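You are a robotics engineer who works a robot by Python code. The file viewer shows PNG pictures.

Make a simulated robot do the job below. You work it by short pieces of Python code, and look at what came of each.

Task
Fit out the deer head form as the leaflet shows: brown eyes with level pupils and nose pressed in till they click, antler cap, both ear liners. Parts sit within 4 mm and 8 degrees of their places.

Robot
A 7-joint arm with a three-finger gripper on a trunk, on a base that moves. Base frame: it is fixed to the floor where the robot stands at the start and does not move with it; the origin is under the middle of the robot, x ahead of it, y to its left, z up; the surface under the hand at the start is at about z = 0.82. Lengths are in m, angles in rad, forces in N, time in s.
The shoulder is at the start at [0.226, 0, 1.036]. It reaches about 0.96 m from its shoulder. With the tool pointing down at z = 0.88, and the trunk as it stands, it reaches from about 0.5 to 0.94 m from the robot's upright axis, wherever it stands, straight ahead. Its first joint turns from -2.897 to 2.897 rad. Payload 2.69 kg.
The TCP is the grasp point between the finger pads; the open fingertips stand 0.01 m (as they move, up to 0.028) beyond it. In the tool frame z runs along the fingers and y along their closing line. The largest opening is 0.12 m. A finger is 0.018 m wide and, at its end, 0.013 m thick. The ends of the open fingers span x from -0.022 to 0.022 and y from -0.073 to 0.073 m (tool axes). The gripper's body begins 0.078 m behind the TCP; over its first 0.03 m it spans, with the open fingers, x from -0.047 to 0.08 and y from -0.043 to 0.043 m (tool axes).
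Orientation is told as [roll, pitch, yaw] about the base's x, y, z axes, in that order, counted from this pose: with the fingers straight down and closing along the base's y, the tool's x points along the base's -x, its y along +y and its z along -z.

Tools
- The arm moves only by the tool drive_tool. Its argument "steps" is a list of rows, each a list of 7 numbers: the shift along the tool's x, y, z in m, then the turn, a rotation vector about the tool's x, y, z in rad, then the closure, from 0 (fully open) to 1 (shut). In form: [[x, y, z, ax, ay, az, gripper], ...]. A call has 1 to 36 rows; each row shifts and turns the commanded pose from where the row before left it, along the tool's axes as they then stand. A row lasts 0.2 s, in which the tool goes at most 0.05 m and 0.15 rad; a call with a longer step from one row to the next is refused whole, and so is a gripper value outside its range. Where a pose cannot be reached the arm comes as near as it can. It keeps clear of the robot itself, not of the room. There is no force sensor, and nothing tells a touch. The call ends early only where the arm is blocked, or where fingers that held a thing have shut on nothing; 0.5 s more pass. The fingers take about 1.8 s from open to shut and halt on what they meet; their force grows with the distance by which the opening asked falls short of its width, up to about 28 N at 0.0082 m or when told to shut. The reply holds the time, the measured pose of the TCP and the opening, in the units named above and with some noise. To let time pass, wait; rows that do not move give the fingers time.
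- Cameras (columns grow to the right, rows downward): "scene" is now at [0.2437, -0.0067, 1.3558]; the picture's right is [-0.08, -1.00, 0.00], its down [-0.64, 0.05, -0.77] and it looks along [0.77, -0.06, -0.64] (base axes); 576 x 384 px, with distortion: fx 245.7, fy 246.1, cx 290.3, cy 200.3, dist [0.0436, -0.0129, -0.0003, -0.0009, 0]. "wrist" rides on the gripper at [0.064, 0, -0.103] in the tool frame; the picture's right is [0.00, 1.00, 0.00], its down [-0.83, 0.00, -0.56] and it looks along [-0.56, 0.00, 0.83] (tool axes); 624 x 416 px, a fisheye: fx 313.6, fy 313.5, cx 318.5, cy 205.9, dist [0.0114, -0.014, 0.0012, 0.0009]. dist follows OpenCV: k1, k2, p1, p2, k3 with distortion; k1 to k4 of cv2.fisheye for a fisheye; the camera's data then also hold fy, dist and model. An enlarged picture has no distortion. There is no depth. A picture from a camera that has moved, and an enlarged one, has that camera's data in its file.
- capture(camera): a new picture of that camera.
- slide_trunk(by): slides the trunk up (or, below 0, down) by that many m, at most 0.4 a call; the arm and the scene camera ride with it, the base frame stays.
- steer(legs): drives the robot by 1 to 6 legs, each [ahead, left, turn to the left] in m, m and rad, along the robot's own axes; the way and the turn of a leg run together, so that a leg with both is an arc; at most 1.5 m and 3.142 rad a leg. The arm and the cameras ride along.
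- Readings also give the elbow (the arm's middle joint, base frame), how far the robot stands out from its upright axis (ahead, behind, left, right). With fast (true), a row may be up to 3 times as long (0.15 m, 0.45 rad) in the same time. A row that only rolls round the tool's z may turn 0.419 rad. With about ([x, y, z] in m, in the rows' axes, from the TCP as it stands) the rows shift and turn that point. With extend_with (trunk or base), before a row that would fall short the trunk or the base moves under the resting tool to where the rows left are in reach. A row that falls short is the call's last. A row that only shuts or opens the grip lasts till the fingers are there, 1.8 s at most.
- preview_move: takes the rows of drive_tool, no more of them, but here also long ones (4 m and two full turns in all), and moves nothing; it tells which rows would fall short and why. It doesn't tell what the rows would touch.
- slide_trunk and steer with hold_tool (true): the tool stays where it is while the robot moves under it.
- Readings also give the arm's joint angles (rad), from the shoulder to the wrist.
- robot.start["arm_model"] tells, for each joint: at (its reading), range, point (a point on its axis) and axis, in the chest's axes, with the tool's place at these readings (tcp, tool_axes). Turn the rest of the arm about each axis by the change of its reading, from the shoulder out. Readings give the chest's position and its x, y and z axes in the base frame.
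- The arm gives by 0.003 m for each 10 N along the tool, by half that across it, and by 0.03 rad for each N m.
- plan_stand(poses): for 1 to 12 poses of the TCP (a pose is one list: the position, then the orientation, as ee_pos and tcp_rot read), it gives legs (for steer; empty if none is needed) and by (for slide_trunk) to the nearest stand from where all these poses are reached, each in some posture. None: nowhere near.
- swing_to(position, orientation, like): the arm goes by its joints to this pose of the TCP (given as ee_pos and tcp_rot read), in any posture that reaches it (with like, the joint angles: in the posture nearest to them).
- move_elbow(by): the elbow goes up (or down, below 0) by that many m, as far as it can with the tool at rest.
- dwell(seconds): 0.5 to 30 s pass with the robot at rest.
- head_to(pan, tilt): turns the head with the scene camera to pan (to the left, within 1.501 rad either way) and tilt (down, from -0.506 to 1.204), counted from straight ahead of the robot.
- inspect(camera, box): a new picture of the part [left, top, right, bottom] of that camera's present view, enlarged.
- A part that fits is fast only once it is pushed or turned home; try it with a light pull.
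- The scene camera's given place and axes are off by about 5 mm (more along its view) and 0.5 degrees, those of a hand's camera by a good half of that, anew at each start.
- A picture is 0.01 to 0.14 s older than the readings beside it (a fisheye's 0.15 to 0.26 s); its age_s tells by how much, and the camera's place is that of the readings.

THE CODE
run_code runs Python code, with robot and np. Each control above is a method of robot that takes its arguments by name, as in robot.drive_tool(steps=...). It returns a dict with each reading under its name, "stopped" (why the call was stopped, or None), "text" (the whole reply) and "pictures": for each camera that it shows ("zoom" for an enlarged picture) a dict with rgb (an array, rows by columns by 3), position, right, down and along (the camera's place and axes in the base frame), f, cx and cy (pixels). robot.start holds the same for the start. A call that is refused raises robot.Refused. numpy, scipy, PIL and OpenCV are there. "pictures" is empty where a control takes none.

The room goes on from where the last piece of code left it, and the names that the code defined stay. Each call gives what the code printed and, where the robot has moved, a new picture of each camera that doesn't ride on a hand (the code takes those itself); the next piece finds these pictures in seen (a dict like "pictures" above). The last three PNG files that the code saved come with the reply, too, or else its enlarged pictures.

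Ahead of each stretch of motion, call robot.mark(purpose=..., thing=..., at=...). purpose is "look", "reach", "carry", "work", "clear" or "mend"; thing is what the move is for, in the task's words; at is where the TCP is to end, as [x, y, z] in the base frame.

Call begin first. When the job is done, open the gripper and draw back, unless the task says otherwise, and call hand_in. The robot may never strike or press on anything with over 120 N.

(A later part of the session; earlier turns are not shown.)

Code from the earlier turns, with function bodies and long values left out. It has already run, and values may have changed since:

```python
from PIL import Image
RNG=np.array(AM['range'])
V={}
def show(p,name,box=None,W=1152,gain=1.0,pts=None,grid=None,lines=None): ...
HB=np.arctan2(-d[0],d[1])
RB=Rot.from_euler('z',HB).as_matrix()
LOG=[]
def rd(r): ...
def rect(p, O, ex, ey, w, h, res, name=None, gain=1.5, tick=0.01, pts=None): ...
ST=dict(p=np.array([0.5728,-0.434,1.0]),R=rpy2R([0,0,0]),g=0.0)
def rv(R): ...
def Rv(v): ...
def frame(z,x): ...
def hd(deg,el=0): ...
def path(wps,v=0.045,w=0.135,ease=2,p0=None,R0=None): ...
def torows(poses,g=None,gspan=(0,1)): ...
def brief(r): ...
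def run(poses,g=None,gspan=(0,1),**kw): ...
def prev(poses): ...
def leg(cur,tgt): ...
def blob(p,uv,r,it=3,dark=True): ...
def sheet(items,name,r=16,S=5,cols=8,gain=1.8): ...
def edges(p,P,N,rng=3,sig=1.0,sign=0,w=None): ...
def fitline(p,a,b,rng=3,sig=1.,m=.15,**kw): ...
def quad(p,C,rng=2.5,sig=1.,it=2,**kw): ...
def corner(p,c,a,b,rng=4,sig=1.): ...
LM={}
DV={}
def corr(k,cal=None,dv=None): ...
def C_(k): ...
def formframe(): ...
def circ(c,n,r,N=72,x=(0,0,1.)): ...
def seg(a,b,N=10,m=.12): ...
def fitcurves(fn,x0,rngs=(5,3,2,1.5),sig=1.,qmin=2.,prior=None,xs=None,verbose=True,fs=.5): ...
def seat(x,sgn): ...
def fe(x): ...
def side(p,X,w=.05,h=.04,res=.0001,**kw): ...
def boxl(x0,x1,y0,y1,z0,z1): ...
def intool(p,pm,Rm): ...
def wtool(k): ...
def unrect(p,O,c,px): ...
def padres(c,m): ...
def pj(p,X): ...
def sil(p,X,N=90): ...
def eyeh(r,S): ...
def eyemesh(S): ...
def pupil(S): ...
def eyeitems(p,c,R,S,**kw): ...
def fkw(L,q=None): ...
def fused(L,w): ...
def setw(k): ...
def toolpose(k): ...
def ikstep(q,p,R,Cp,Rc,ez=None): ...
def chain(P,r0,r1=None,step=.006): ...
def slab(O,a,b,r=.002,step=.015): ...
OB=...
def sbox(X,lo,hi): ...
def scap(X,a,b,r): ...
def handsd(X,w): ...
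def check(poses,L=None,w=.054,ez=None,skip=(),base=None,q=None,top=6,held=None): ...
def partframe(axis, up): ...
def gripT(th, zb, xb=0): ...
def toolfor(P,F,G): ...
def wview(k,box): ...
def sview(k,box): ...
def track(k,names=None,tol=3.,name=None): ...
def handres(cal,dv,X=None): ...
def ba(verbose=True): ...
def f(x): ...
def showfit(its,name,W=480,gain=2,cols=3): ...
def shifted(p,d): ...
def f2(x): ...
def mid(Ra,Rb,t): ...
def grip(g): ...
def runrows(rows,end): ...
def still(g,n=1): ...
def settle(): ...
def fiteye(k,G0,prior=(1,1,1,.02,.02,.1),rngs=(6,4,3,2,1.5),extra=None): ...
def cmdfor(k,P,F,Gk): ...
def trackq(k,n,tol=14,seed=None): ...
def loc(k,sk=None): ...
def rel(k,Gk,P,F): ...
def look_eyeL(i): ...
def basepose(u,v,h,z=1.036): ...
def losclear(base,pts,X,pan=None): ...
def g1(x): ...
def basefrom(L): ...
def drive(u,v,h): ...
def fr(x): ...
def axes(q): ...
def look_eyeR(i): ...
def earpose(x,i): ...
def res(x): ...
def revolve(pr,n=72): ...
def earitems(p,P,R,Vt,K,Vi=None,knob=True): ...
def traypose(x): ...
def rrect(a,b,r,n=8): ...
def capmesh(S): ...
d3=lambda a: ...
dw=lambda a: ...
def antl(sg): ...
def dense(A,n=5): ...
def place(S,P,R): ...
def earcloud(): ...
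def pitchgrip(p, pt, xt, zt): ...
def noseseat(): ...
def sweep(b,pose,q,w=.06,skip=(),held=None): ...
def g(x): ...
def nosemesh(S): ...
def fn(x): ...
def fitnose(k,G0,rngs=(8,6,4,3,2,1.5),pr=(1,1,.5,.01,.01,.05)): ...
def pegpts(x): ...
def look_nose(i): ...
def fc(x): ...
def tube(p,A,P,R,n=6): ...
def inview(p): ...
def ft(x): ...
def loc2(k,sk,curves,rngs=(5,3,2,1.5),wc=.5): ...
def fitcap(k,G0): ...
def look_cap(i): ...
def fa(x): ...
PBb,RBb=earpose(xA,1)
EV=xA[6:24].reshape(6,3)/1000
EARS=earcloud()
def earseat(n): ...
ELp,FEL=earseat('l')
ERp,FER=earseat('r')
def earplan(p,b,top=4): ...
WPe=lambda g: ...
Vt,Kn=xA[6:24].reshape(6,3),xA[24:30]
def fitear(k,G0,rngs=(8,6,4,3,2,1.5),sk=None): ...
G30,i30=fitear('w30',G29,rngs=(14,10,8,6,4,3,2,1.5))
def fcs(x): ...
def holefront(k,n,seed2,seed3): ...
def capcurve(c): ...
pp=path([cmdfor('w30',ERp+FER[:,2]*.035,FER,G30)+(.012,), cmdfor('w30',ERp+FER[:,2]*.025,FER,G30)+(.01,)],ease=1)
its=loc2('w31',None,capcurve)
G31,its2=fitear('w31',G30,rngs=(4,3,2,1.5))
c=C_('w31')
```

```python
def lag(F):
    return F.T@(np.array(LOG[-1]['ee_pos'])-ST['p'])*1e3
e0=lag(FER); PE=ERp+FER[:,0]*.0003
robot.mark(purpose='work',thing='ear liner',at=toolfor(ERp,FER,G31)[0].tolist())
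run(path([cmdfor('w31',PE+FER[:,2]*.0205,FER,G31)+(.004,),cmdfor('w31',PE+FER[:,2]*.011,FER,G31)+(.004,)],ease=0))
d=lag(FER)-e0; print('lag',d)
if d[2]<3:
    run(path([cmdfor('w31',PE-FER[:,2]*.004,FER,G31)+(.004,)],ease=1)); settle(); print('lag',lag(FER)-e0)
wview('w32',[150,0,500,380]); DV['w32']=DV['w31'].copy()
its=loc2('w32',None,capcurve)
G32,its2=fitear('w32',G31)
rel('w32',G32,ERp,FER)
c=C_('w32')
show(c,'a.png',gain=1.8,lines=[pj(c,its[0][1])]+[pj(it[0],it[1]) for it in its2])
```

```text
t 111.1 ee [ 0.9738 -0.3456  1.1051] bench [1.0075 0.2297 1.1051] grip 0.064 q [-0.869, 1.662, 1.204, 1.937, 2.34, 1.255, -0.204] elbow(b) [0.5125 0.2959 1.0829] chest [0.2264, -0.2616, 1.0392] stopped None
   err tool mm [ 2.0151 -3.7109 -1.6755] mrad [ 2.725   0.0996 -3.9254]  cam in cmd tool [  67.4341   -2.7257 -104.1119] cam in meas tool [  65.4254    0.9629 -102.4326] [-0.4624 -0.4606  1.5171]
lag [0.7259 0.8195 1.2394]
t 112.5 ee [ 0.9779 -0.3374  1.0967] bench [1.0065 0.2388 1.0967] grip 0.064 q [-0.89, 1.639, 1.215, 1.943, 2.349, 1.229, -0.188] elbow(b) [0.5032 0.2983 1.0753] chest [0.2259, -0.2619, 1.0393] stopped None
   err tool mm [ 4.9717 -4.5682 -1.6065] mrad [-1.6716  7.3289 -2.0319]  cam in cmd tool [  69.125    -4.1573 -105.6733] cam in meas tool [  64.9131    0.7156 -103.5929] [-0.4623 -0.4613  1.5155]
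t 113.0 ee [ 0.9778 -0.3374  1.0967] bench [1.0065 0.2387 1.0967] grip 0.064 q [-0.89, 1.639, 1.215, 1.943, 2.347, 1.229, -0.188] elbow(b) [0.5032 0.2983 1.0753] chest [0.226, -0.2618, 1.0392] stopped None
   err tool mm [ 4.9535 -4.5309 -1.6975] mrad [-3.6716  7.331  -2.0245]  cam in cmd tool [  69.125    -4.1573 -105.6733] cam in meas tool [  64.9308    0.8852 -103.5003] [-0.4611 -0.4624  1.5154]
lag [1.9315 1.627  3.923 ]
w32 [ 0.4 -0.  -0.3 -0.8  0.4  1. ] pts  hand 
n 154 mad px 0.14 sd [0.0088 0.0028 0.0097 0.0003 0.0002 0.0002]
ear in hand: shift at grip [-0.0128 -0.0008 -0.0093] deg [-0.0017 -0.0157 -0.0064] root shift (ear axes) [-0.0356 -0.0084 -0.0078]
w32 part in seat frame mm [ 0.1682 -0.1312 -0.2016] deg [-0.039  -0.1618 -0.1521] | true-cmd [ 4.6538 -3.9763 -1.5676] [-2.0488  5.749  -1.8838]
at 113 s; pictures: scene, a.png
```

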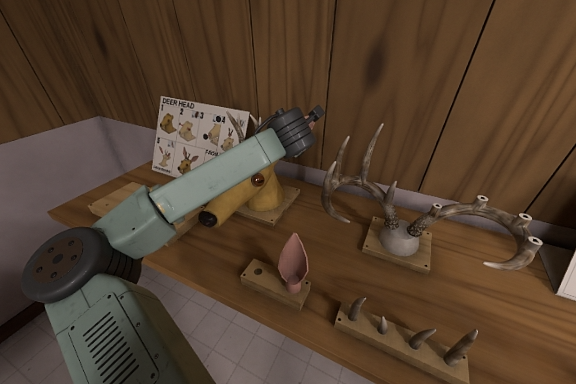

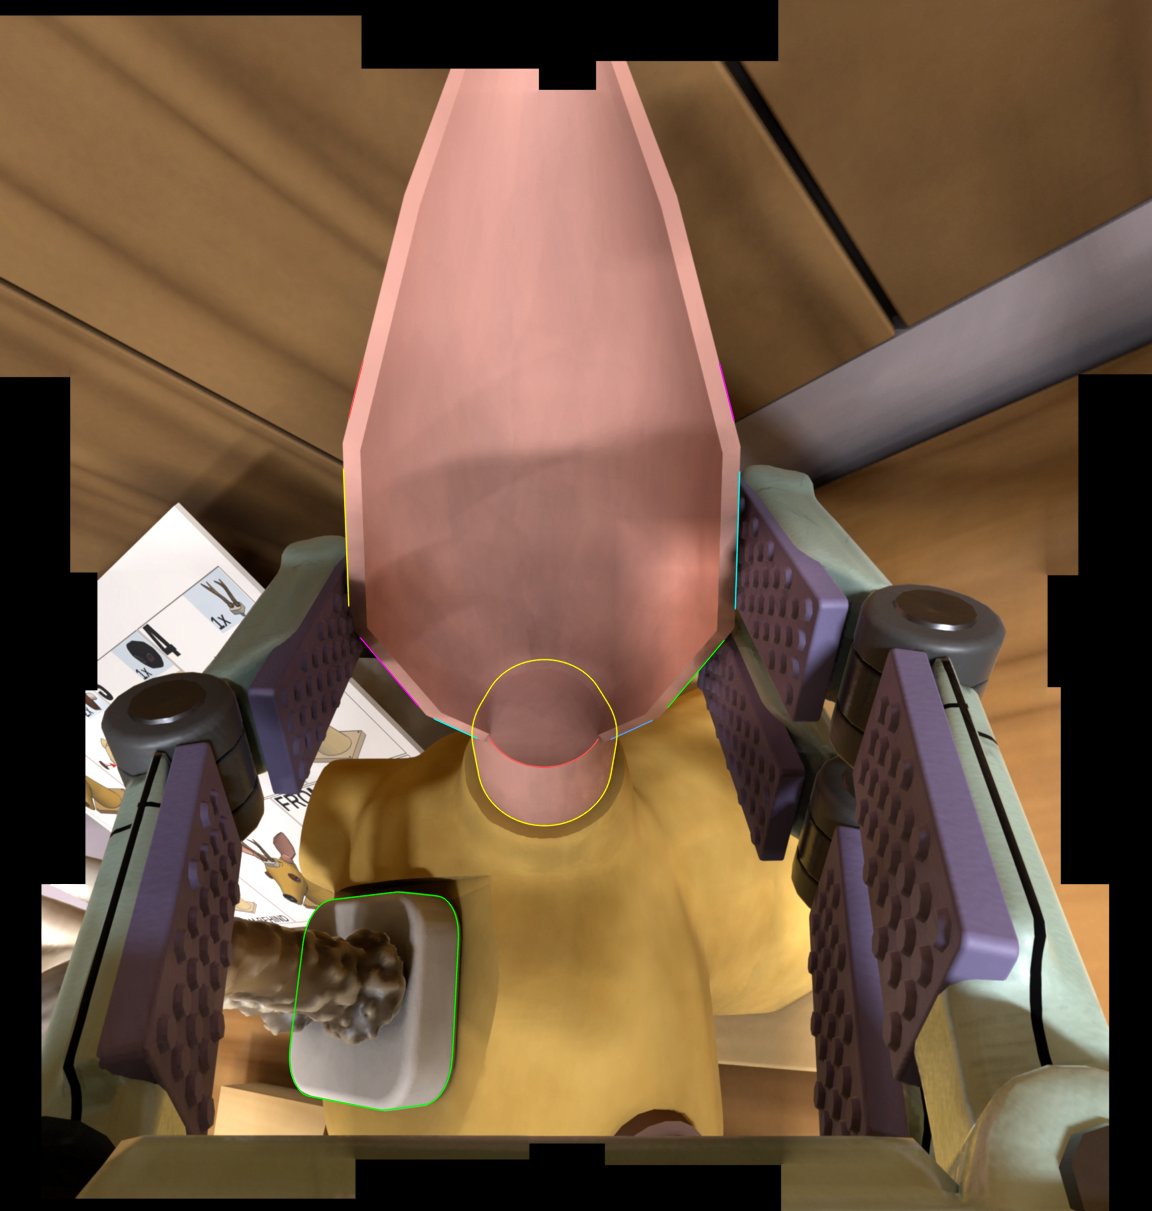

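```python
OB['earL']=place(EARS,ERp,FER)
for n,O in OB.items():
    B=O[:,:3]@RB; print(n,len(O),B.min(0).round(3),B.max(0).round(3),O[:,3].max().round(3))
GE=pitchgrip(30,EV[2]*[1,0,1],-.0017,.010)
gB=toolfor(PBb,RBb,GE); preB=(gB[0]-gB[1][:,2]*.055,gB[1])
print('grasp',RB.T@gB[0],'pre',RB.T@preB[0]); print(RB.T@gB[1]); print(RB.T@ST['R'])
print(RB.T@ELp, RB.T@FEL, RB.T@toolfor(ELp,FEL,GE)[0], RB.T@toolfor(ELp,FEL,GE)[1],RNG)
```

```text
cap 90 [0.931 0.313 1.044] [0.977 0.393 1.162] 0.012
earL 213 [0.995 0.19  1.021] [1.057 0.311 1.148] 0.0
earR 213 [0.718 0.067 0.854] [0.761 0.129 1.012] 0.0
rack 220 [ 0.838 -0.29   0.89 ] [1.055 0.1   1.156] 0.03
form 58 [0.792 0.351 0.86 ] [1.03  0.354 0.985] 0.07
leaflet 660 [0.987 0.473 0.825] [1.149 0.893 1.085] 0.002
tray 325 [0.71  0.487 0.851] [0.875 0.832 0.851] 0.002
bench 624 [ 0.647 -0.5    0.81 ] [0.947 1.    0.81 ] 0.01
nose 2 [0.762 0.345 0.948] [0.762 0.355 0.948] 0.021
tines 70 [ 0.73 -0.26  0.85] [ 0.73 -0.04  0.99] 0.02
desk 135 [-0.4   0.76  0.9 ] [0.13 1.06 0.9 ] 0.02
wall 990 [ 1.19 -0.3   0.85] [1.19 1.   1.45] 0.0
eyes 2 [0.904 0.292 0.996] [0.907 0.414 0.996] 0.016
estand 119 [0.712 0.072 0.851] [0.77  0.228 0.851] 0.002
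stubs 4 [1.006 0.312 1.011] [1.008 0.396 1.018] 0.021
grasp [0.7227 0.0945 0.9391] pre [0.6782 0.0775 0.9666]
[[ 0.467   0.3573  0.8089]
 [ 0.1787 -0.934   0.3094]
 [ 0.866   0.     -0.5   ]]
[[ 0.5723  0.0156  0.8199]
 [-0.5615 -0.7212  0.4057]
 [ 0.5976 -0.6925 -0.404 ]]
[1.0103 0.4101 1.0327] [[ 0.9878 -0.0168  0.1547]
 [-0.0943  0.7259  0.6812]
 [-0.1237 -0.6875  0.7155]] [1.0038 0.4709 1.0971] [[ 0.6279  0.0168  0.7781]
 [ 0.5428 -0.7259 -0.4223]
 [ 0.5578  0.6875 -0.4649]] [[-2.8623  2.8623]
 [-1.1519  2.1642]
 [-2.5656  2.5656]
 [ 0.0349  2.5656]
 [-2.8623  2.8623]
 [-2.0071  2.0071]
 [-3.002   3.002 ]]
at 113 s; pictures: none, as the robot has not moved
```

```python
b0=basefrom(LOG[-1]); b0=np.r_[(RB.T@[b0[0],b0[1],0])[:2],np.degrees(b0[2]-HB)]; B0=basepose(*b0); print(b0)
seat=cmdfor('w31',PE,FER,G31)
back=(seat[0]-seat[1][:,2]*.055,seat[1])
HEb=place(EARS,*GE)
def sim(b,p1,f):
    B1=basepose(*b); D=B1[1]@B0[1].T
    R1=mid(seat[1],D.T@gB[1],f); P1=(RB@np.array(p1),R1)
    pp=path([back+(.025,),P1],p0=seat[0],R0=seat[1]); print('---',b,p1,f,len(pp)-1)
    q=check(pp,w=.083,skip=('earL',),top=4)
    cl,e=sweep(b,P1,q,w=.083)
    pp2=path([(preB[0]-preB[1][:,2]*.02+[0,0,.05],mid(e[1],preB[1],.8)),preB],p0=e[0],R0=e[1]); print(len(pp2)-1)
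    q=check(pp2,w=.083,base=B1,q=q,top=4)
    return q
for p1,f in [((.88,.17,1.14),.5),((.86,.16,1.13),.7),((.83,.15,1.12),1.)]:
    sim((.02,.24,0),p1,f)
```

```text
[ 0.2221 -0.1648 30.1632]
--- (0.02, 0.24, 0) (0.88, 0.17, 1.14) 0.5 11
 ik err 0.0000 lim 0.22 q [-0.89  1.7   1.    2.27  2.27  1.79 -0.88] elbow [0.502 0.296 1.106] wrist [0.714 0.034 1.238]
   rack/fingers 33@9, cap/thumb 38@0, rack/body 54@5, rack/cam 60@0
 drive clearance (np.float64(0.03418422576768196), ('rack', 'fingers'), np.float64(0.0)) [0.7571 0.1989 1.14  ]
9
 ik err 0.0000 lim 0.00 q [-0.43  1.94  1.57  2.36  2.12  1.98 -2.19] elbow [0.566 0.348 1.168] wrist [0.488 0.005 1.084]
   earR/fingers 35@9, earR/thumb 37@9, tines/fingers 69@9, estand/fingers 86@9
--- (0.02, 0.24, 0) (0.86, 0.16, 1.13) 0.7 14
 ik err 0.0000 lim 0.06 q [-0.83  1.69  0.99  2.31  2.27  1.95 -1.12] elbow [0.521 0.291 1.1  ] wrist [0.709 0.013 1.234]
   rack/fingers 29@9, cap/thumb 38@0, rack/body 53@5, rack/cam 60@0
 drive clearance (np.float64(0.03495498680405611), ('rack', 'fingers'), np.float64(0.0)) [0.7347 0.2003 1.13  ]
8
 ik err 0.0000 lim 0.00 q [-0.43  1.96  1.57  2.36  2.11  1.97 -2.19] elbow [0.565 0.347 1.171] wrist [0.488 0.005 1.084]
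   earR/fingers 35@8, earR/thumb 37@8, tines/fingers 69@8, estand/fingers 86@8
--- (0.02, 0.24, 0) (0.83, 0.15, 1.12) 1.0 18
 ik err 0.0000 lim 0.00 q [-0.87  1.82  1.01  2.33  2.08  2.01 -1.59] elbow [0.508 0.283 1.147] wrist [ 0.702 -0.009  1.238]
   rack/fingers 26@11, cap/thumb 38@0, rack/body 52@6, rack/cam 60@0
 drive clearance (np.float64(0.04185592115432382), ('rack', 'fingers'), np.float64(0.0)) [0.7038 0.2067 1.12  ]
8
 ik err 0.0000 lim 0.00 q [-0.43  1.98  1.58  2.36  2.1   1.95 -2.21] elbow [0.561 0.346 1.18 ] wrist [0.488 0.005 1.084]
   earR/fingers 35@8, earR/thumb 37@8, tines/fingers 69@8, estand/fingers 86@8
at 113 s; pictures: none, as the robot has not moved
```

```python
sL=toolfor(ELp+FEL[:,2]*.045,FEL,GE); sL0=toolfor(ELp,FEL,GE)
liftB=(gB[0]+[0,0,.028],gB[1])
def carryL(p0,R0,end):
    return path([(liftB[0],liftB[1],.008),(liftB[0]+RB@[.01,.01,.06],liftB[1],.03),(RB@[.81,.27,1.15],mid(gB[1],sL[1],.35)),(RB@[.90,.47,1.17],mid(gB[1],sL[1],.85)),end+(.03,)],p0=p0,R0=R0)
def sim2(b,p1,f):
    q=sim(b,p1,f); B1=basepose(*b)
    q=check(path([gB+(.02,)],p0=preB[0],R0=preB[1]),w=.08,base=B1,q=q,top=3,skip=('earR',))
    pp=carryL(*gB,sL); print(len(pp)-1)
    q=check(pp[6:],w=.064,base=B1,q=q,top=5,skip=('earR',),held=HEb)
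    q=check(path([sL0+(.02,)],p0=sL[0],R0=sL[1]),w=.083,base=B1,q=q,top=4,skip=('earR',))
for b in [(.02,.24,0),(-.01,.24,5),(0,.20,10),(-.02,.28,0)]:
    sim2(b,(.88,.18,1.14),.4)
```

```text
--- (0.02, 0.24, 0) (0.88, 0.18, 1.14) 0.4 9
 ik err 0.0000 lim 0.28 q [-0.94  1.69  1.    2.28  2.26  1.7  -0.75] elbow [0.482 0.301 1.102] wrist [0.708 0.051 1.235]
   rack/fingers 36@6, cap/thumb 38@0, rack/body 54@4, rack/cam 60@0
 drive clearance (np.float64(0.04177961255171757), ('rack', 'fingers'), np.float64(0.0)) [0.7621 0.2075 1.14  ]
9
 ik err 0.0000 lim 0.00 q [-0.43  1.94  1.57  2.36  2.12  1.99 -2.18] elbow [0.566 0.348 1.166] wrist [0.488 0.005 1.084]
   earR/fingers 35@9, earR/thumb 37@9, tines/fingers 69@9, estand/fingers 86@9
 ik err 0.0000 lim 0.02 q [-0.49  1.91  1.66  2.29  2.25  1.87 -2.12] elbow [0.563 0.369 1.154] wrist [0.532 0.022 1.057]
   estand/fingers 55@5, estand/thumb 65@5, tines/fingers 65@5
23
 ik err 0.0000 lim 0.14 q [-0.76  1.68  0.82  0.53  1.43  1.23 -0.11] elbow [0.522 0.465 1.1  ] wrist [0.828 0.601 1.239]
   cap/held 29@13, cap/fingers 30@12, stubs/held 48@17, form/held 57@9, estand/held 58@0
 ik err 0.0000 lim 0.48 q [-0.86  1.55  0.86  0.86  1.49  1.16 -0.28] elbow [0.503 0.494 1.05 ] wrist [0.821 0.57  1.207]
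   cap/fingers 30@5, cap/body 64@5, stubs/fingers 65@5, form/fingers 73@5
--- (-0.01, 0.24, 5) (0.88, 0.18, 1.14) 0.4 8
 ik err 0.0000 lim 0.28 q [-0.96  1.68  0.99  2.28  2.24  1.67 -0.71] elbow [0.477 0.302 1.098] wrist [0.704 0.058 1.237]
   rack/fingers 36@5, cap/thumb 38@0, rack/body 55@0, rack/cam 60@0
 drive clearance (np.float64(0.04261716283107693), ('rack', 'fingers'), np.float64(0.0)) [0.7321 0.2723 1.14  ]
11
 ik err 0.0000 lim 0.00 q [-0.3   1.88  1.57  2.24  2.2   1.99 -2.09] elbow [0.547 0.356 1.145] wrist [0.488 0.005 1.084]
   earR/fingers 35@11, earR/thumb 37@11, tines/fingers 69@11, estand/fingers 86@11
 ik err 0.0000 lim 0.02 q [-0.35  1.85  1.66  2.18  2.3   1.86 -2.04] elbow [0.545 0.375 1.133] wrist [0.532 0.022 1.057]
   estand/fingers 55@5, estand/thumb 65@5, tines/fingers 65@5
23
 ik err 0.0223 lim 0.00 q [-0.42  1.85  0.79  0.03  1.43  1.24  0.14] elbow [0.524 0.403 1.159] wrist [0.824 0.588 1.243]
   cap/held 29@13, cap/fingers 30@12, stubs/held 48@17, form/held 57@9, estand/held 58@0
 ik err 1.8587 lim 0.00 q [2.86 1.65 1.58 0.03 2.11 0.36 3.  ] elbow [-0.132  0.164  1.063] wrist [-0.46   0.014  1.09 ]
   cap/fingers 30@5, cap/body 64@5, stubs/fingers 65@5, form/fingers 73@5
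--- (0, 0.2, 10) (0.88, 0.18, 1.14) 0.4 8
 ik err 0.0000 lim 0.29 q [-0.98  1.67  0.98  2.28  2.21  1.64 -0.68] elbow [0.471 0.304 1.095] wrist [0.701 0.064 1.239]
   rack/fingers 36@5, cap/thumb 38@0, rack/body 55@0, rack/cam 60@0
 drive clearance (np.float64(0.04355343133476419), ('rack', 'fingers'), np.float64(0.0)) [0.7364 0.2969 1.14  ]
12
 ik err 0.0000 lim 0.00 q [-0.27  1.89  1.56  2.3   2.2   1.98 -2.1 ] elbow [0.547 0.356 1.148] wrist [0.488 0.005 1.084]
   earR/fingers 35@12, earR/thumb 37@12, tines/fingers 69@12, estand/fingers 86@12
 ik err 0.0000 lim 0.03 q [-0.33  1.86  1.65  2.24  2.31  1.86 -2.04] elbow [0.544 0.374 1.136] wrist [0.532 0.022 1.057]
   estand/fingers 55@5, estand/thumb 65@5, tines/fingers 65@5
23
 ik err 0.0179 lim 0.13 q [-0.54  1.69  0.81  0.47  1.43  1.22 -0.08] elbow [0.508 0.452 1.103] wrist [0.816 0.593 1.232]
   cap/held 29@13, cap/fingers 30@12, stubs/held 48@17, form/held 57@9, estand/held 58@0
 ik err 1.8891 lim 0.00 q [2.86 2.16 1.57 0.03 2.1  1.87 3.  ] elbow [-0.061  0.14   1.237] wrist [-0.32  -0.011  1.439]
   cap/fingers 30@5, cap/body 64@5, stubs/fingers 65@5, form/fingers 73@5
--- (-0.02, 0.28, 0) (0.88, 0.18, 1.14) 0.4 9
 ik err 0.0000 lim 0.28 q [-0.94  1.69  1.    2.28  2.26  1.7  -0.75] elbow [0.482 0.301 1.102] wrist [0.708 0.051 1.235]
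   rack/fingers 36@6, cap/thumb 38@0, rack/body 54@4, rack/cam 60@0
 drive clearance (np.float64(0.04177961255171757), ('rack', 'fingers'), np.float64(0.0)) [0.7221 0.2475 1.14  ]
10
 ik err 0.0001 lim 0.00 q [-0.33  1.87  1.59  2.18  2.21  1.99 -2.07] elbow [0.544 0.357 1.14 ] wrist [0.488 0.005 1.084]
   earR/fingers 35@10, earR/thumb 37@10, tines/fingers 69@10, estand/fingers 86@10
 ik err 0.0000 lim 0.02 q [-0.38  1.84  1.67  2.11  2.31  1.87 -2.02] elbow [0.543 0.376 1.128] wrist [0.532 0.022 1.057]
   estand/fingers 55@5, estand/thumb 65@5, tines/fingers 65@5
23
 ik err 0.0053 lim 0.13 q [-0.57  1.77  0.8   0.24  1.46  1.2  -0.  ] elbow [0.514 0.445 1.131] wrist [0.824 0.599 1.237]
   cap/held 29@13, cap/fingers 30@12, stubs/held 48@17, form/held 57@9, estand/held 58@0
 ik err 0.0045 lim 0.15 q [-0.71  1.59  0.85  0.7   1.52  1.12 -0.25] elbow [0.496 0.495 1.066] wrist [0.821 0.57  1.207]
   cap/fingers 30@5, cap/body 64@5, stubs/fingers 65@5, form/fingers 73@5
at 113 s; pictures: none, as the robot has not moved
```

```python
bT=(.015,.26,0); B1=basepose(*bT); D=B1[1]@B0[1].T
P1=(RB@np.array([.88,.18,1.14]),mid(seat[1],D.T@gB[1],.4))
ez=(ST['p']+FER[:,2]*.0032,ST['R'].copy())
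pp=path([(ez[0]-ez[1][:,2]*.05,ez[1],.025),P1],p0=ez[0],R0=ez[1])
rows=torows([(ST['p'],ST['R']),ez])+still(.305,1)+[r[:6]+[.305] for r in torows(pp)]
print(robot.preview_move(steps=rows)['text']); check(pp,w=.083)
for p,R in pp: print({k:round(float(v.min())*1e3) for k,v in handsd((OB['earL'][:,:3]-p)@R,.083).items() if k in('fingers','thumb')})
robot.mark(purpose='clear',thing='ear liner',at=P1[0].tolist())
r=runrows(rows,pp[-1])
w=robot.capture(camera='wrist')['pictures']['wrist']; show(w,'a.png',gain=1.6)
```

```text
every row is in reach
 ik err 0.0000 lim 0.28 q [-0.94  1.69  1.    2.28  2.26  1.71 -0.75] elbow [0.483 0.301 1.101] wrist [0.708 0.051 1.235]
   earL/thumb 6@0, earL/fingers 12@2, rack/fingers 36@6, cap/thumb 38@0, rack/body 55@4, rack/cam 60@0
{'fingers': 12, 'thumb': 6}
{'fingers': 12, 'thumb': 6}
{'fingers': 12, 'thumb': 6}
{'fingers': 23, 'thumb': 21}
{'fingers': 41, 'thumb': 40}
{'fingers': 60, 'thumb': 61}
{'fingers': 79, 'thumb': 85}
{'fingers': 98, 'thumb': 109}
{'fingers': 111, 'thumb': 127}
{'fingers': 117, 'thumb': 136}
t 116.0 ee [ 0.8418 -0.3186  1.1469] bench [0.8815 0.1818 1.1469] grip 0.0834 q [-0.944, 1.698, 0.99, 2.267, 2.25, 1.702, -0.745] elbow(b) [0.4822 0.298  1.1037] chest [0.2263, -0.2617, 1.0392] stopped None
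   err tool mm [ 6.0506 -3.9926 -0.7143] mrad [ 1.1852 -1.5    -5.2571]  cam in cmd tool [  68.1022   -2.3709 -104.1367] cam in meas tool [  61.8873    1.8249 -103.5174] [-0.4624 -0.4595  1.5159]
at 116 s; pictures: scene, a.png
```

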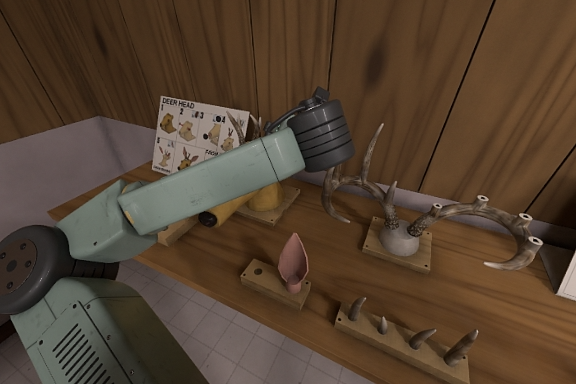

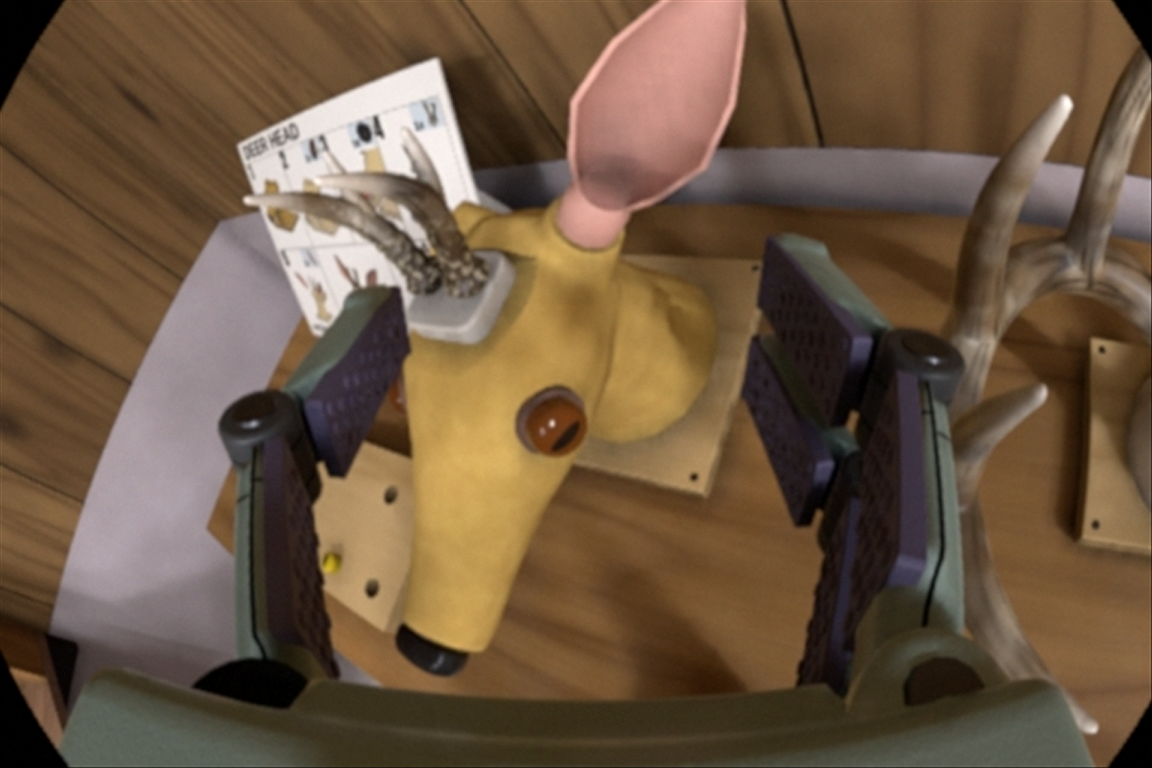

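```python
wview('w33',[120,0,624,380]); its0=track('w33',['fFR','fBR','rFL'],tol=7,name='c.png'); loc('w33')
its=loc2('w33',None,capcurve)
def restear(k,P,F,rngs=(8,6,4,3,2,1.5),drop=(4,9)):
    c=C_(k)
    def g(x):
        its=earitems(c,P+F@x[:3]/1000,F@Rv(x[3:]),Vt,Kn); return [it for j,it in enumerate(its) if j not in drop]
    x=fitcurves(g,np.zeros(6),rngs=rngs,prior=lambda x:np.tile(x/np.array([1,1,1,.05,.05,.05])*.3,3),xs=[1,1,1,.02,.02,.02])
    print('ear at rest mm',x[:3],'deg',np.degrees(x[3:])); return g(x)
its2=restear('w33',ERp,FER)
c=C_('w33'); show(c,'a.png',gain=1.7,lines=[pj(c,it[1]) for it in its+its2])
sweep(bT,(np.array(LOG[-1]['ee_pos']),ST['R']),LOG[-1]['joint angles'],w=.083)
print({k:v for k,v in LOG[-1].items() if k in('stands out','ahead','behind','left','right')}); print(LOG[-1]['text'])
```

```text
w33 [ 1.2  0.4 -0.8  4.2 -1.4 -8.6] fFR:1.2 fBR:0.8 rFL:0.3
w33 [ 1.5 -0.2 -0.9  5.8 -0.8 -8.7] pts [[-1.1, -0.9], [-0.6, 0.2], [0.1, 0.2]] hand 
n 141 mad px 0.34 sd [0.1102 0.0397 0.1474 0.0005 0.0017 0.004 ]
ear at rest mm [ 3.1488 -0.7733 -3.8476] deg [ 0.6813  1.1687 -0.8842]
 drive clearance (np.float64(0.04583557813941219), ('rack', 'fingers'), np.float64(0.0)) [0.7591 0.2282 1.1469]
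{'stands out': [0.773, 0.306, 0.341, 0.306]}
time: 116.0
ee_pos: [0.8418, -0.3186, 1.1469]
tcp_rot: [-0.832, 0.923, 2.277]
grip_width: 0.0834
joint angles: [-0.944, 1.698, 0.99, 2.267, 2.25, 1.702, -0.745]
elbow: [0.5668, -0.0066, 1.1037]
joints allow a turn about the tool's z of: [2.094, -2.618]
trunk travel left (down, up): [-0.614, -0.001]
robot x, y, heading: [0.0992, -0.2593, -0.039]
stands out: [0.773, 0.306, 0.341, 0.306]
chest position: [0.2263, -0.2617, 1.0392]
chest axes: [[0.9993, -0.0386, 0.0], [0.0386, 0.9993, 0.0], [0.0, 0.0, 1.0]]
head pan, tilt: [-0.049, 0.648]
at 116 s; pictures: c.png, a.png
```

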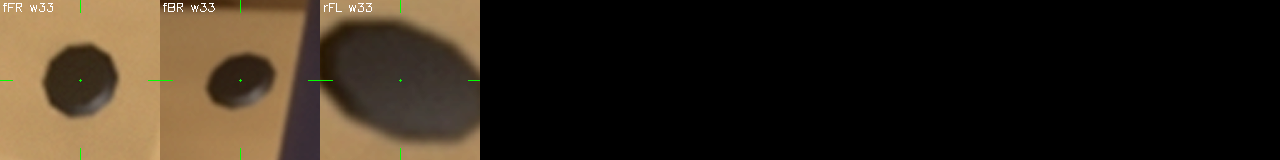

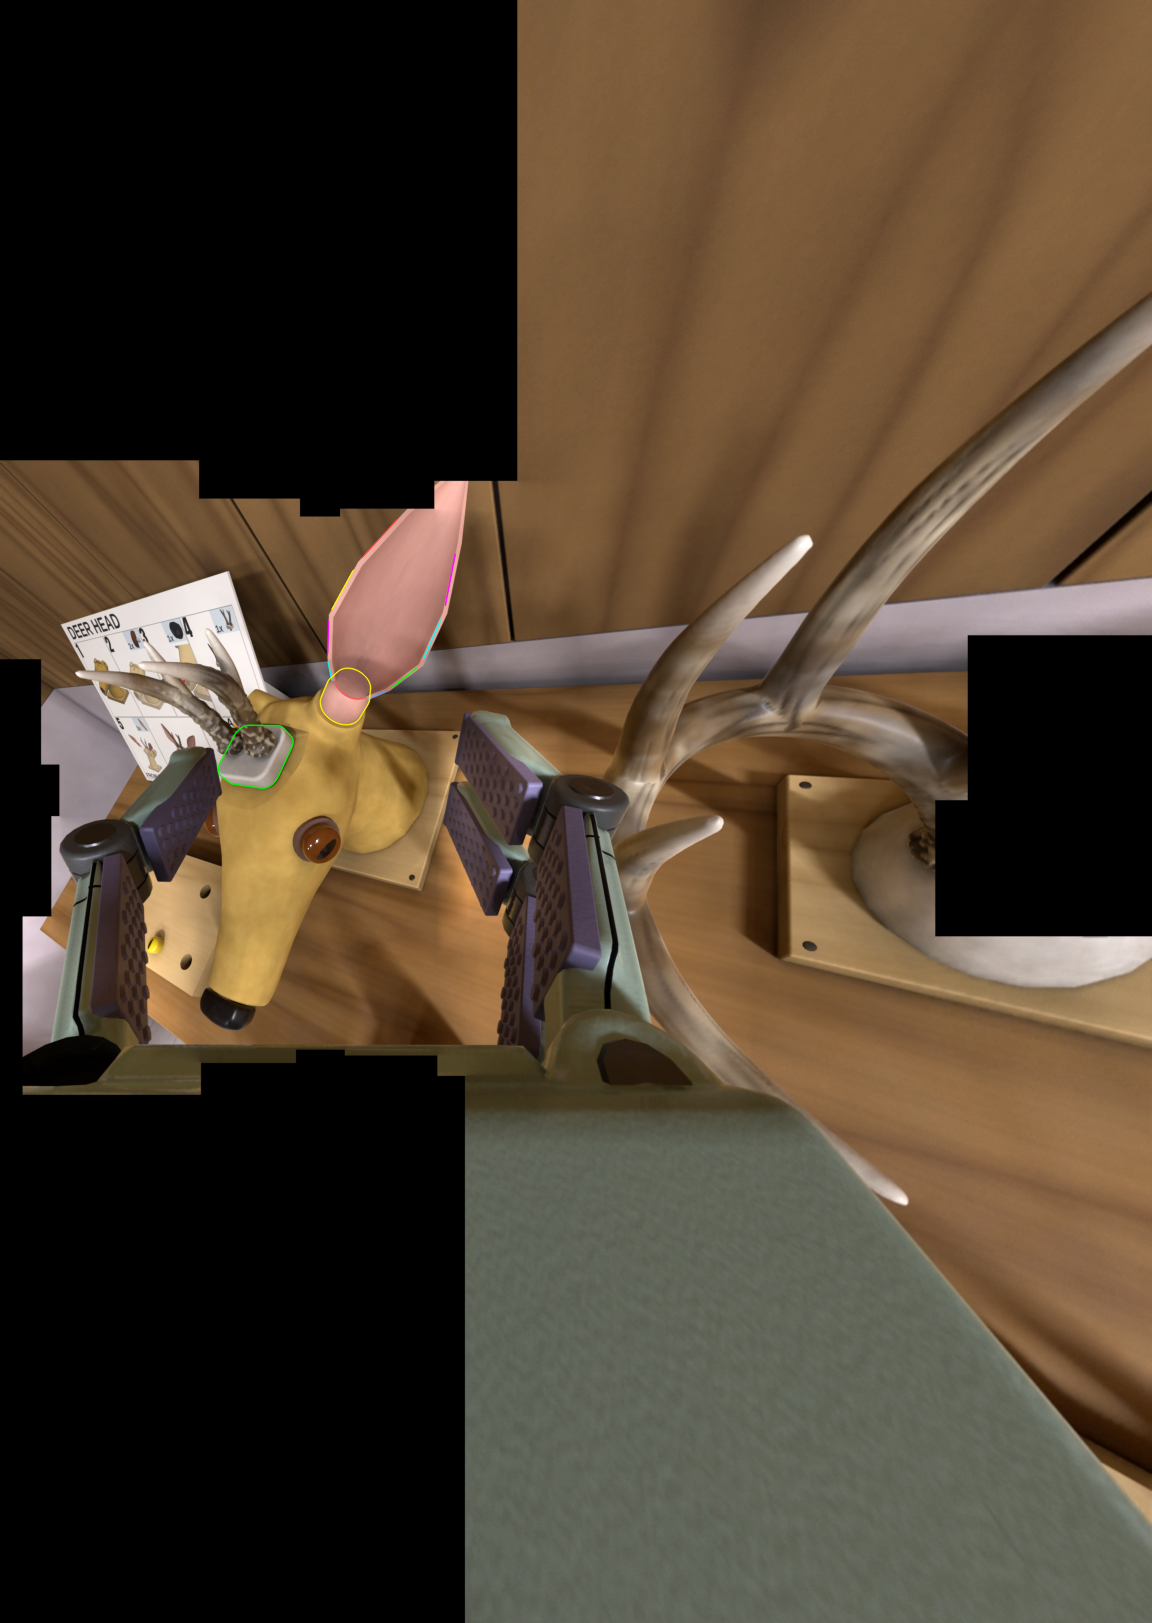

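```python
its3=earitems(c,ERp,FER,Vt,Kn)
P=np.vstack([pj(c,it[1]) for it in its3[:4]+its3[5:9]+its3[10:]]); l,t=P.min(0)-50; r_,b=P.max(0)+60
o1=show(c,None,box=[l,t,r_,b],W=600,gain=1.7,lines=[pj(c,it[1]) for it in its3]); o2=show(c,None,box=[l,t,r_,b],W=600,gain=1.7,lines=[pj(c,it[1]) for it in its2]); o3=show(c,None,box=[l,t,r_,b],W=600,gain=1.7)
Image.fromarray(np.hstack([o1,o2,o3])).save('a.png')
```

```text
at 116 s; pictures: a.png
```

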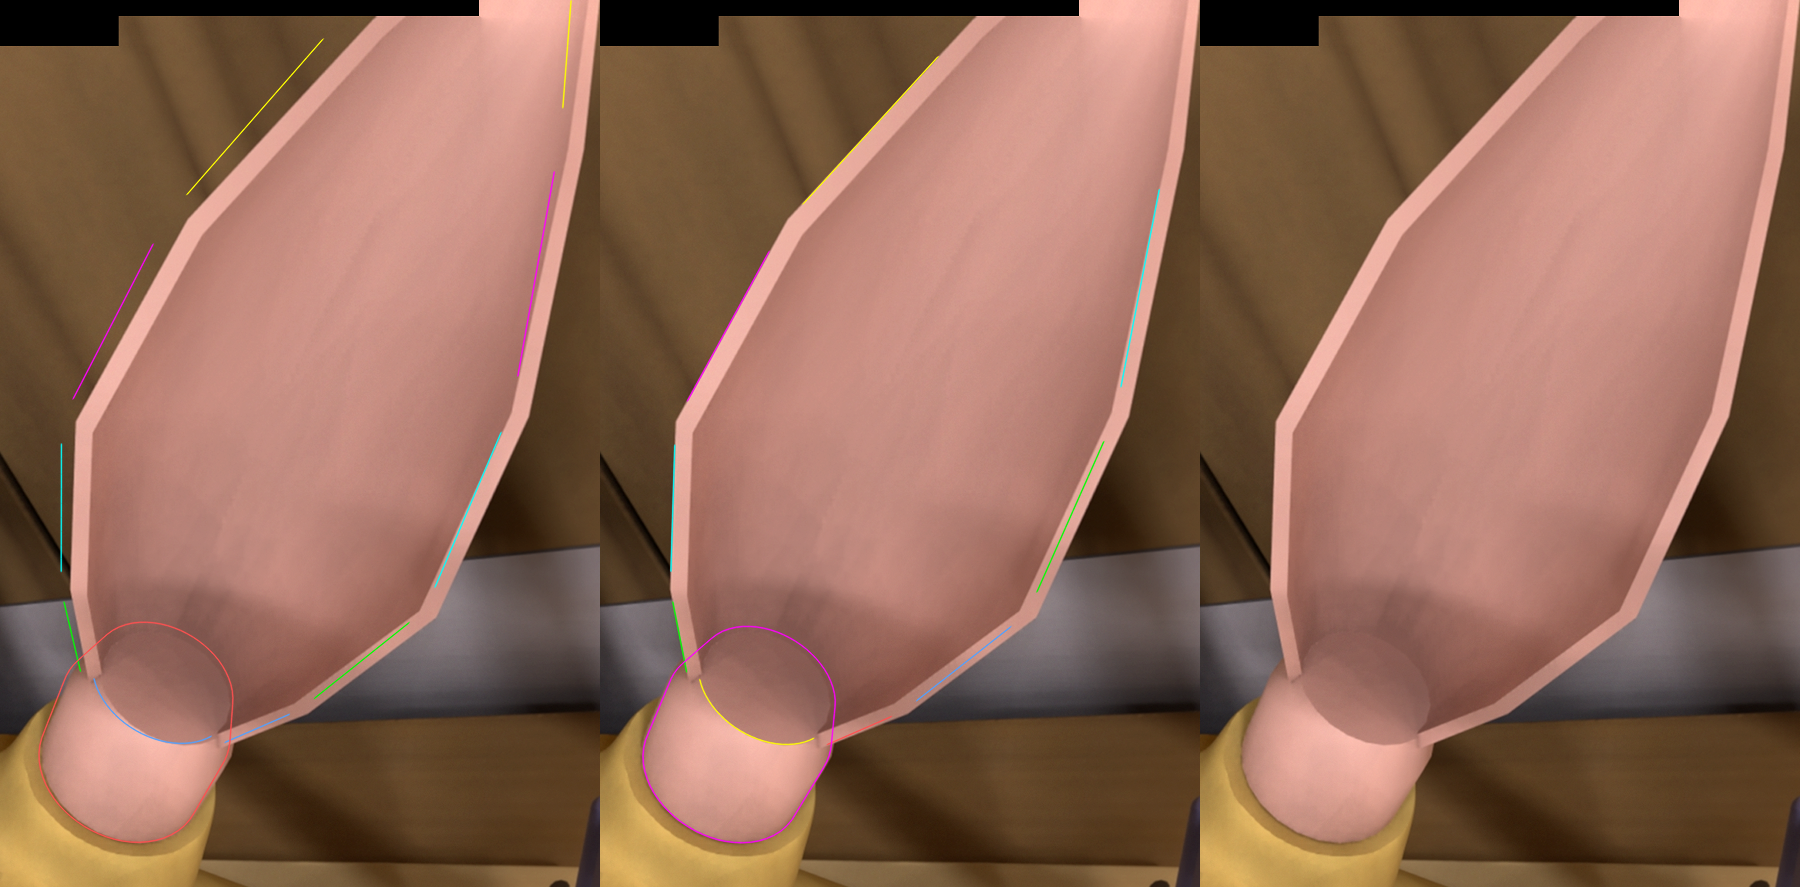

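```python
def restear(k,P,F,x0=np.zeros(6),rngs=(4,3,2,1.5),drop=(4,9)):
    ks=k if isinstance(k,list) else [k]; cs=[C_(j) for j in ks]
    def g(x):
        out=[]
        for c in cs:
            its=earitems(c,P+F@x[:3]/1000,F@Rv(x[3:]),Vt,Kn); out+=[it for j,it in enumerate(its) if j not in drop]
        return out
    x=fitcurves(g,np.array(x0,float),rngs=rngs,prior=lambda x:np.tile(x/np.array([1,1,1,.05,.05,.05])*.3,3),xs=[1,1,1,.02,.02,.02])
    print('ear at rest mm',x[:3],'deg',np.degrees(x[3:])); return g(x)
its2=restear('w33',ERp,FER,[0,0,0,.03,.005,0],rngs=(6,4,3,2,1.5))
show(c,'a.png',box=[l,t,r_,b],W=600,gain=1.7,lines=[pj(c,it[1]) for it in its2])
import glob,os; print(sorted(glob.glob('*.png'))); print(list(V)); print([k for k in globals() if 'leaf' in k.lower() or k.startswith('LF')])
for k in V:
    try:
        cc=C_(k); Pq=pj(cc,[LM['lfTL'],LM['lfTR']]); 
        if (Pq>0).all() and (Pq[:,0]<cc['rgb'].shape[1]).all() and (Pq[:,1]<cc['rgb'].shape[0]).all(): print(k,Pq.round().tolist(),cc['rgb'].shape)
    except Exception as e: pass
```

```text
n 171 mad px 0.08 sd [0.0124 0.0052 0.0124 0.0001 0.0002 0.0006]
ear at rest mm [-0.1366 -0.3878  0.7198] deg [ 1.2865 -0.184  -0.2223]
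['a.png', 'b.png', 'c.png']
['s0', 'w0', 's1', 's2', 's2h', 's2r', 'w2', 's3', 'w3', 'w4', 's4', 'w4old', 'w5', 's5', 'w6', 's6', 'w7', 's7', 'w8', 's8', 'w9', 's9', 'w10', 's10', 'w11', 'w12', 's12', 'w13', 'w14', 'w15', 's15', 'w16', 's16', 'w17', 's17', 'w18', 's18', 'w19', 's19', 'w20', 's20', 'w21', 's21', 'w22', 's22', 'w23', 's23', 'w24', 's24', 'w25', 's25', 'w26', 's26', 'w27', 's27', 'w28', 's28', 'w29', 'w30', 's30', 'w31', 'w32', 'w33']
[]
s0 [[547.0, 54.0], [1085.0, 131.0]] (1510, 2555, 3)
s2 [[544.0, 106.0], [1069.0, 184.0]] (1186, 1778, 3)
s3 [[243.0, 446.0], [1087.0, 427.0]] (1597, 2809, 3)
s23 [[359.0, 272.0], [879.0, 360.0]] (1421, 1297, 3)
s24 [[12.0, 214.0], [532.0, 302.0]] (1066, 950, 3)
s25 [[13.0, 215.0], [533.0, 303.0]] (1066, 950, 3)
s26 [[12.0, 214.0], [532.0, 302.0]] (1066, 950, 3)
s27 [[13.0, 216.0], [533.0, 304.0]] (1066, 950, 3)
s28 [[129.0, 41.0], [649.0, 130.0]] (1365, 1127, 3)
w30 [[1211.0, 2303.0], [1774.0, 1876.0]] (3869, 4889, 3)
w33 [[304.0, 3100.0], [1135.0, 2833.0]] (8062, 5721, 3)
at 116 s; pictures: a.png
```

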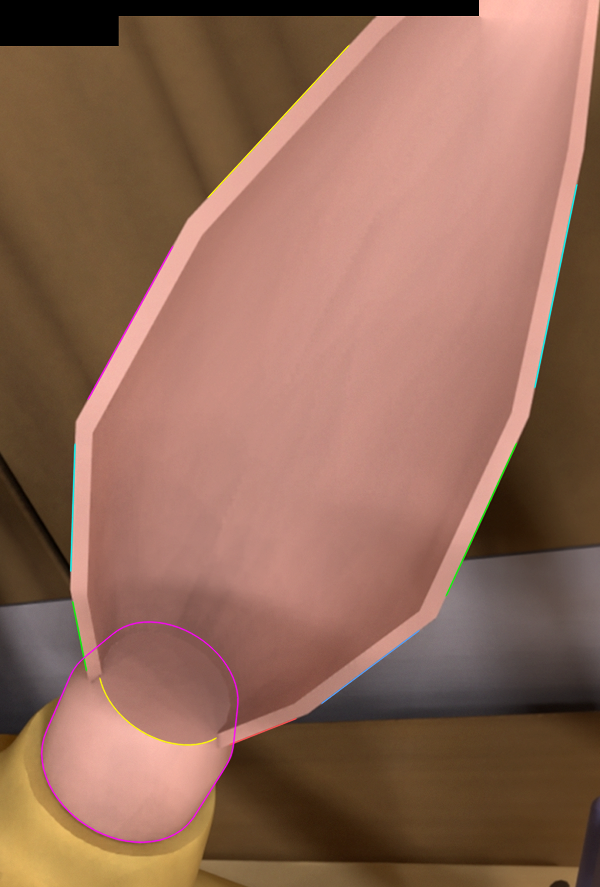

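```python
show(V['s3'],'a.png',box=[200,400,1150,1050],W=1500,gain=1.2)
```

```text
at 116 s; pictures: a.png
```

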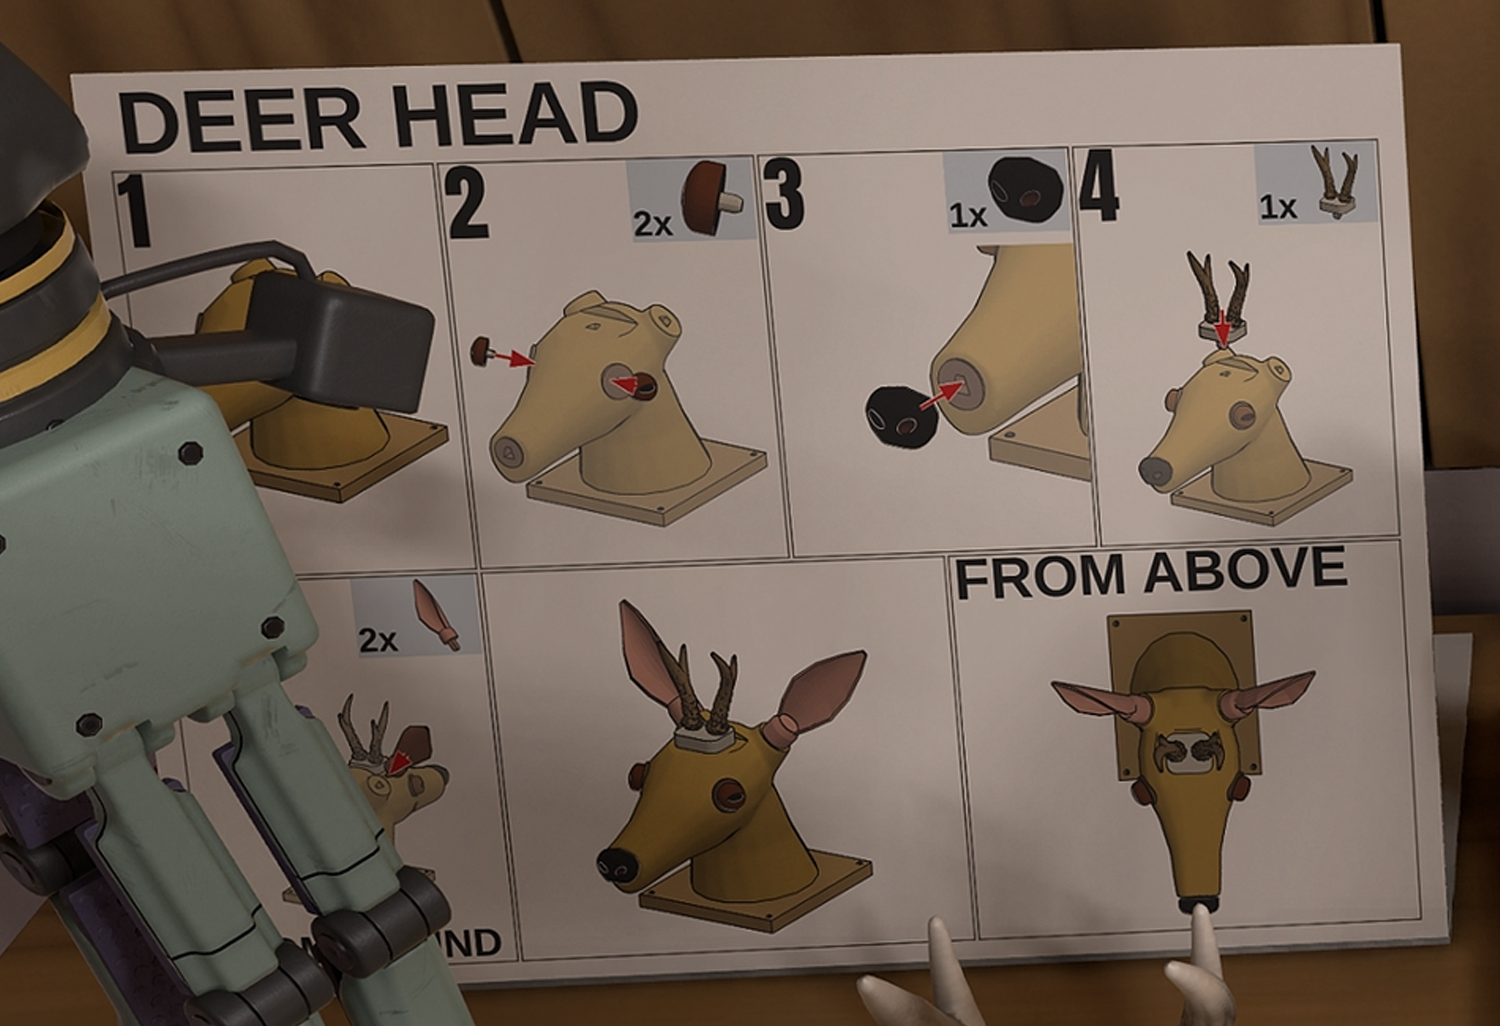

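```python
robot.mark(purpose='reach',thing='ear liner',at=gB[0].tolist())
r=drive(*bT)
pp2=path([(preB[0]-preB[1][:,2]*.015+[0,0,.05],mid(ST['R'],preB[1],.8)),preB]); prev(pp2); check(pp2,w=.083)
sview('s34',[130,90,480,330]); show(V['s34'],'a.png',gain=1.5)
```

```text
leg [-0.0906  0.4694 -0.5265]
t 120.2 ee [ 0.761  -0.215   1.1446] bench [0.7578 0.226  1.1446] grip 0.0834 q [-0.944, 1.7, 0.99, 2.267, 2.248, 1.702, -0.742] elbow(b) [0.4735 0.5295 1.1035] chest [0.2574, 0.1411, 1.0378] stopped None
   err tool mm [ 3.7953 -2.4807 -1.1445] mrad [ 0.8674 -1.4352 -3.8463]  cam in cmd tool [  69.9653   -2.9095 -104.0757] cam in meas tool [  66.0235   -0.2639 -103.0257] [-0.4629 -0.4596  1.5177]
stand [0.0151 0.2566 0.    ] 0.1259925238914916
10 rows; every row is in reach
 ik err 0.0000 lim 0.00 q [-0.37  1.93  1.58  2.31  2.13  2.   -2.18] elbow [0.568 0.348 1.164] wrist [0.488 0.005 1.084]
   earR/fingers 35@10, earR/thumb 37@10, tines/fingers 69@10, estand/fingers 86@10, estand/thumb 97@10, rack/fingers 112@10
at 120 s; pictures: scene, a.png
```

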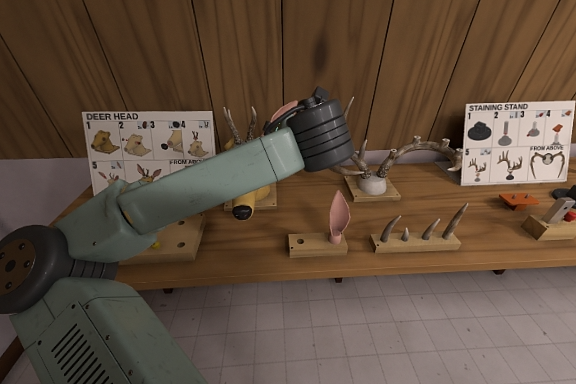

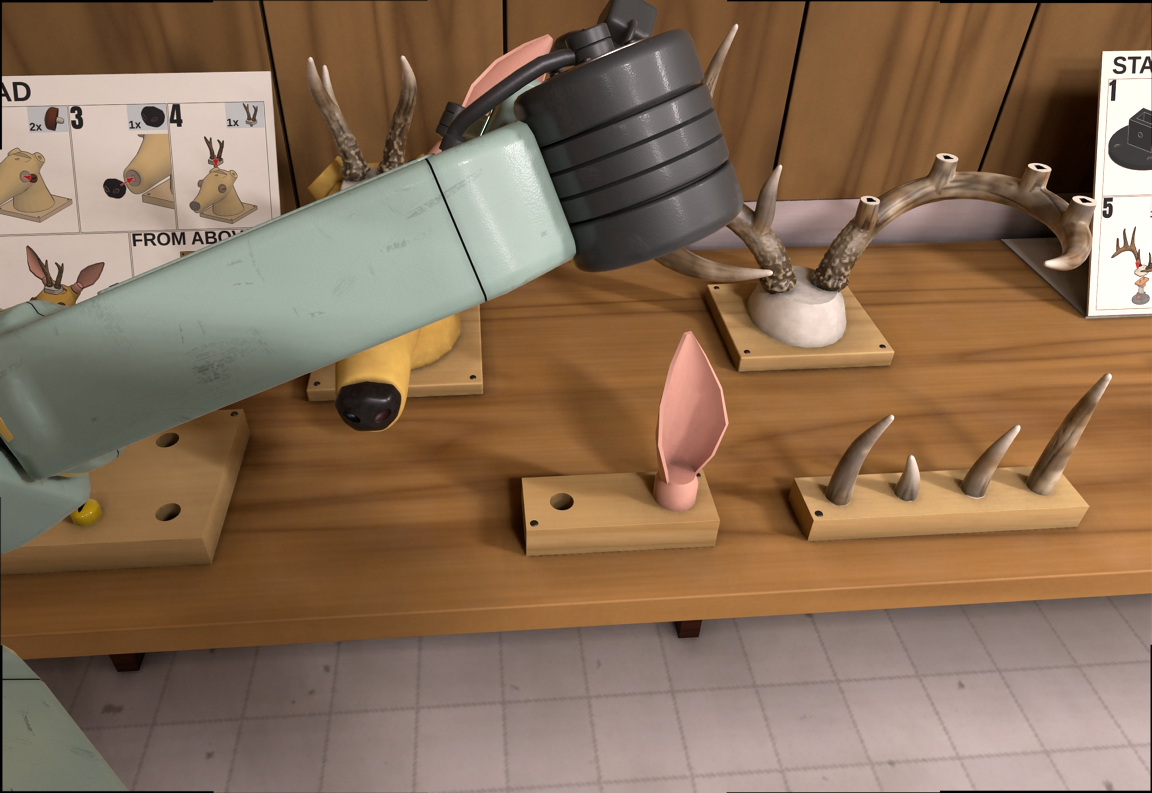

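```python
print(V['s34'].get('sig'), V['s30'].get('sig'), DV['s30']*1e3)
V['s34']['sig']=V['s30'].get('sig',[.002]*3+[.003]*3)
its0=track('s34',['tBR','fFR','fFL','eL','eR','tine','rFL','rFR'],tol=9); c=C_('s34')
dd=np.array([u-pj(c,LM[n]) for n,_,u in its0]); print([n for n,_,_ in its0],dd.round(1).tolist(),c['f']); loc('s34')
if len(dd)>=4 and np.abs(dd).max()<9:
    run(pp2); settle()
    wview('w35',[130,0,520,380]); its0=track('w35',['eL','eR','fFR','fBR','rFL'],tol=7,name='c.png'); loc('w35')
    its2=restear('w35',PBb,RBb,rngs=(8,6,4,3,2,1.5))
    c=C_('w35'); show(c,'a.png',gain=1.7,lines=[pj(c,it[1]) for it in its2]); rel('w35',GE,PBb,RBb)
```

```text
Traceback (most recent call last):
  File "code90", line 1, in <module>
    print(V['s34'].get('sig'), V['s30'].get('sig'), DV['s30']*1e3)
                                                    ~~^^^^^^^
KeyError: 's30'
at 120 s; pictures: none, as the robot has not moved
```

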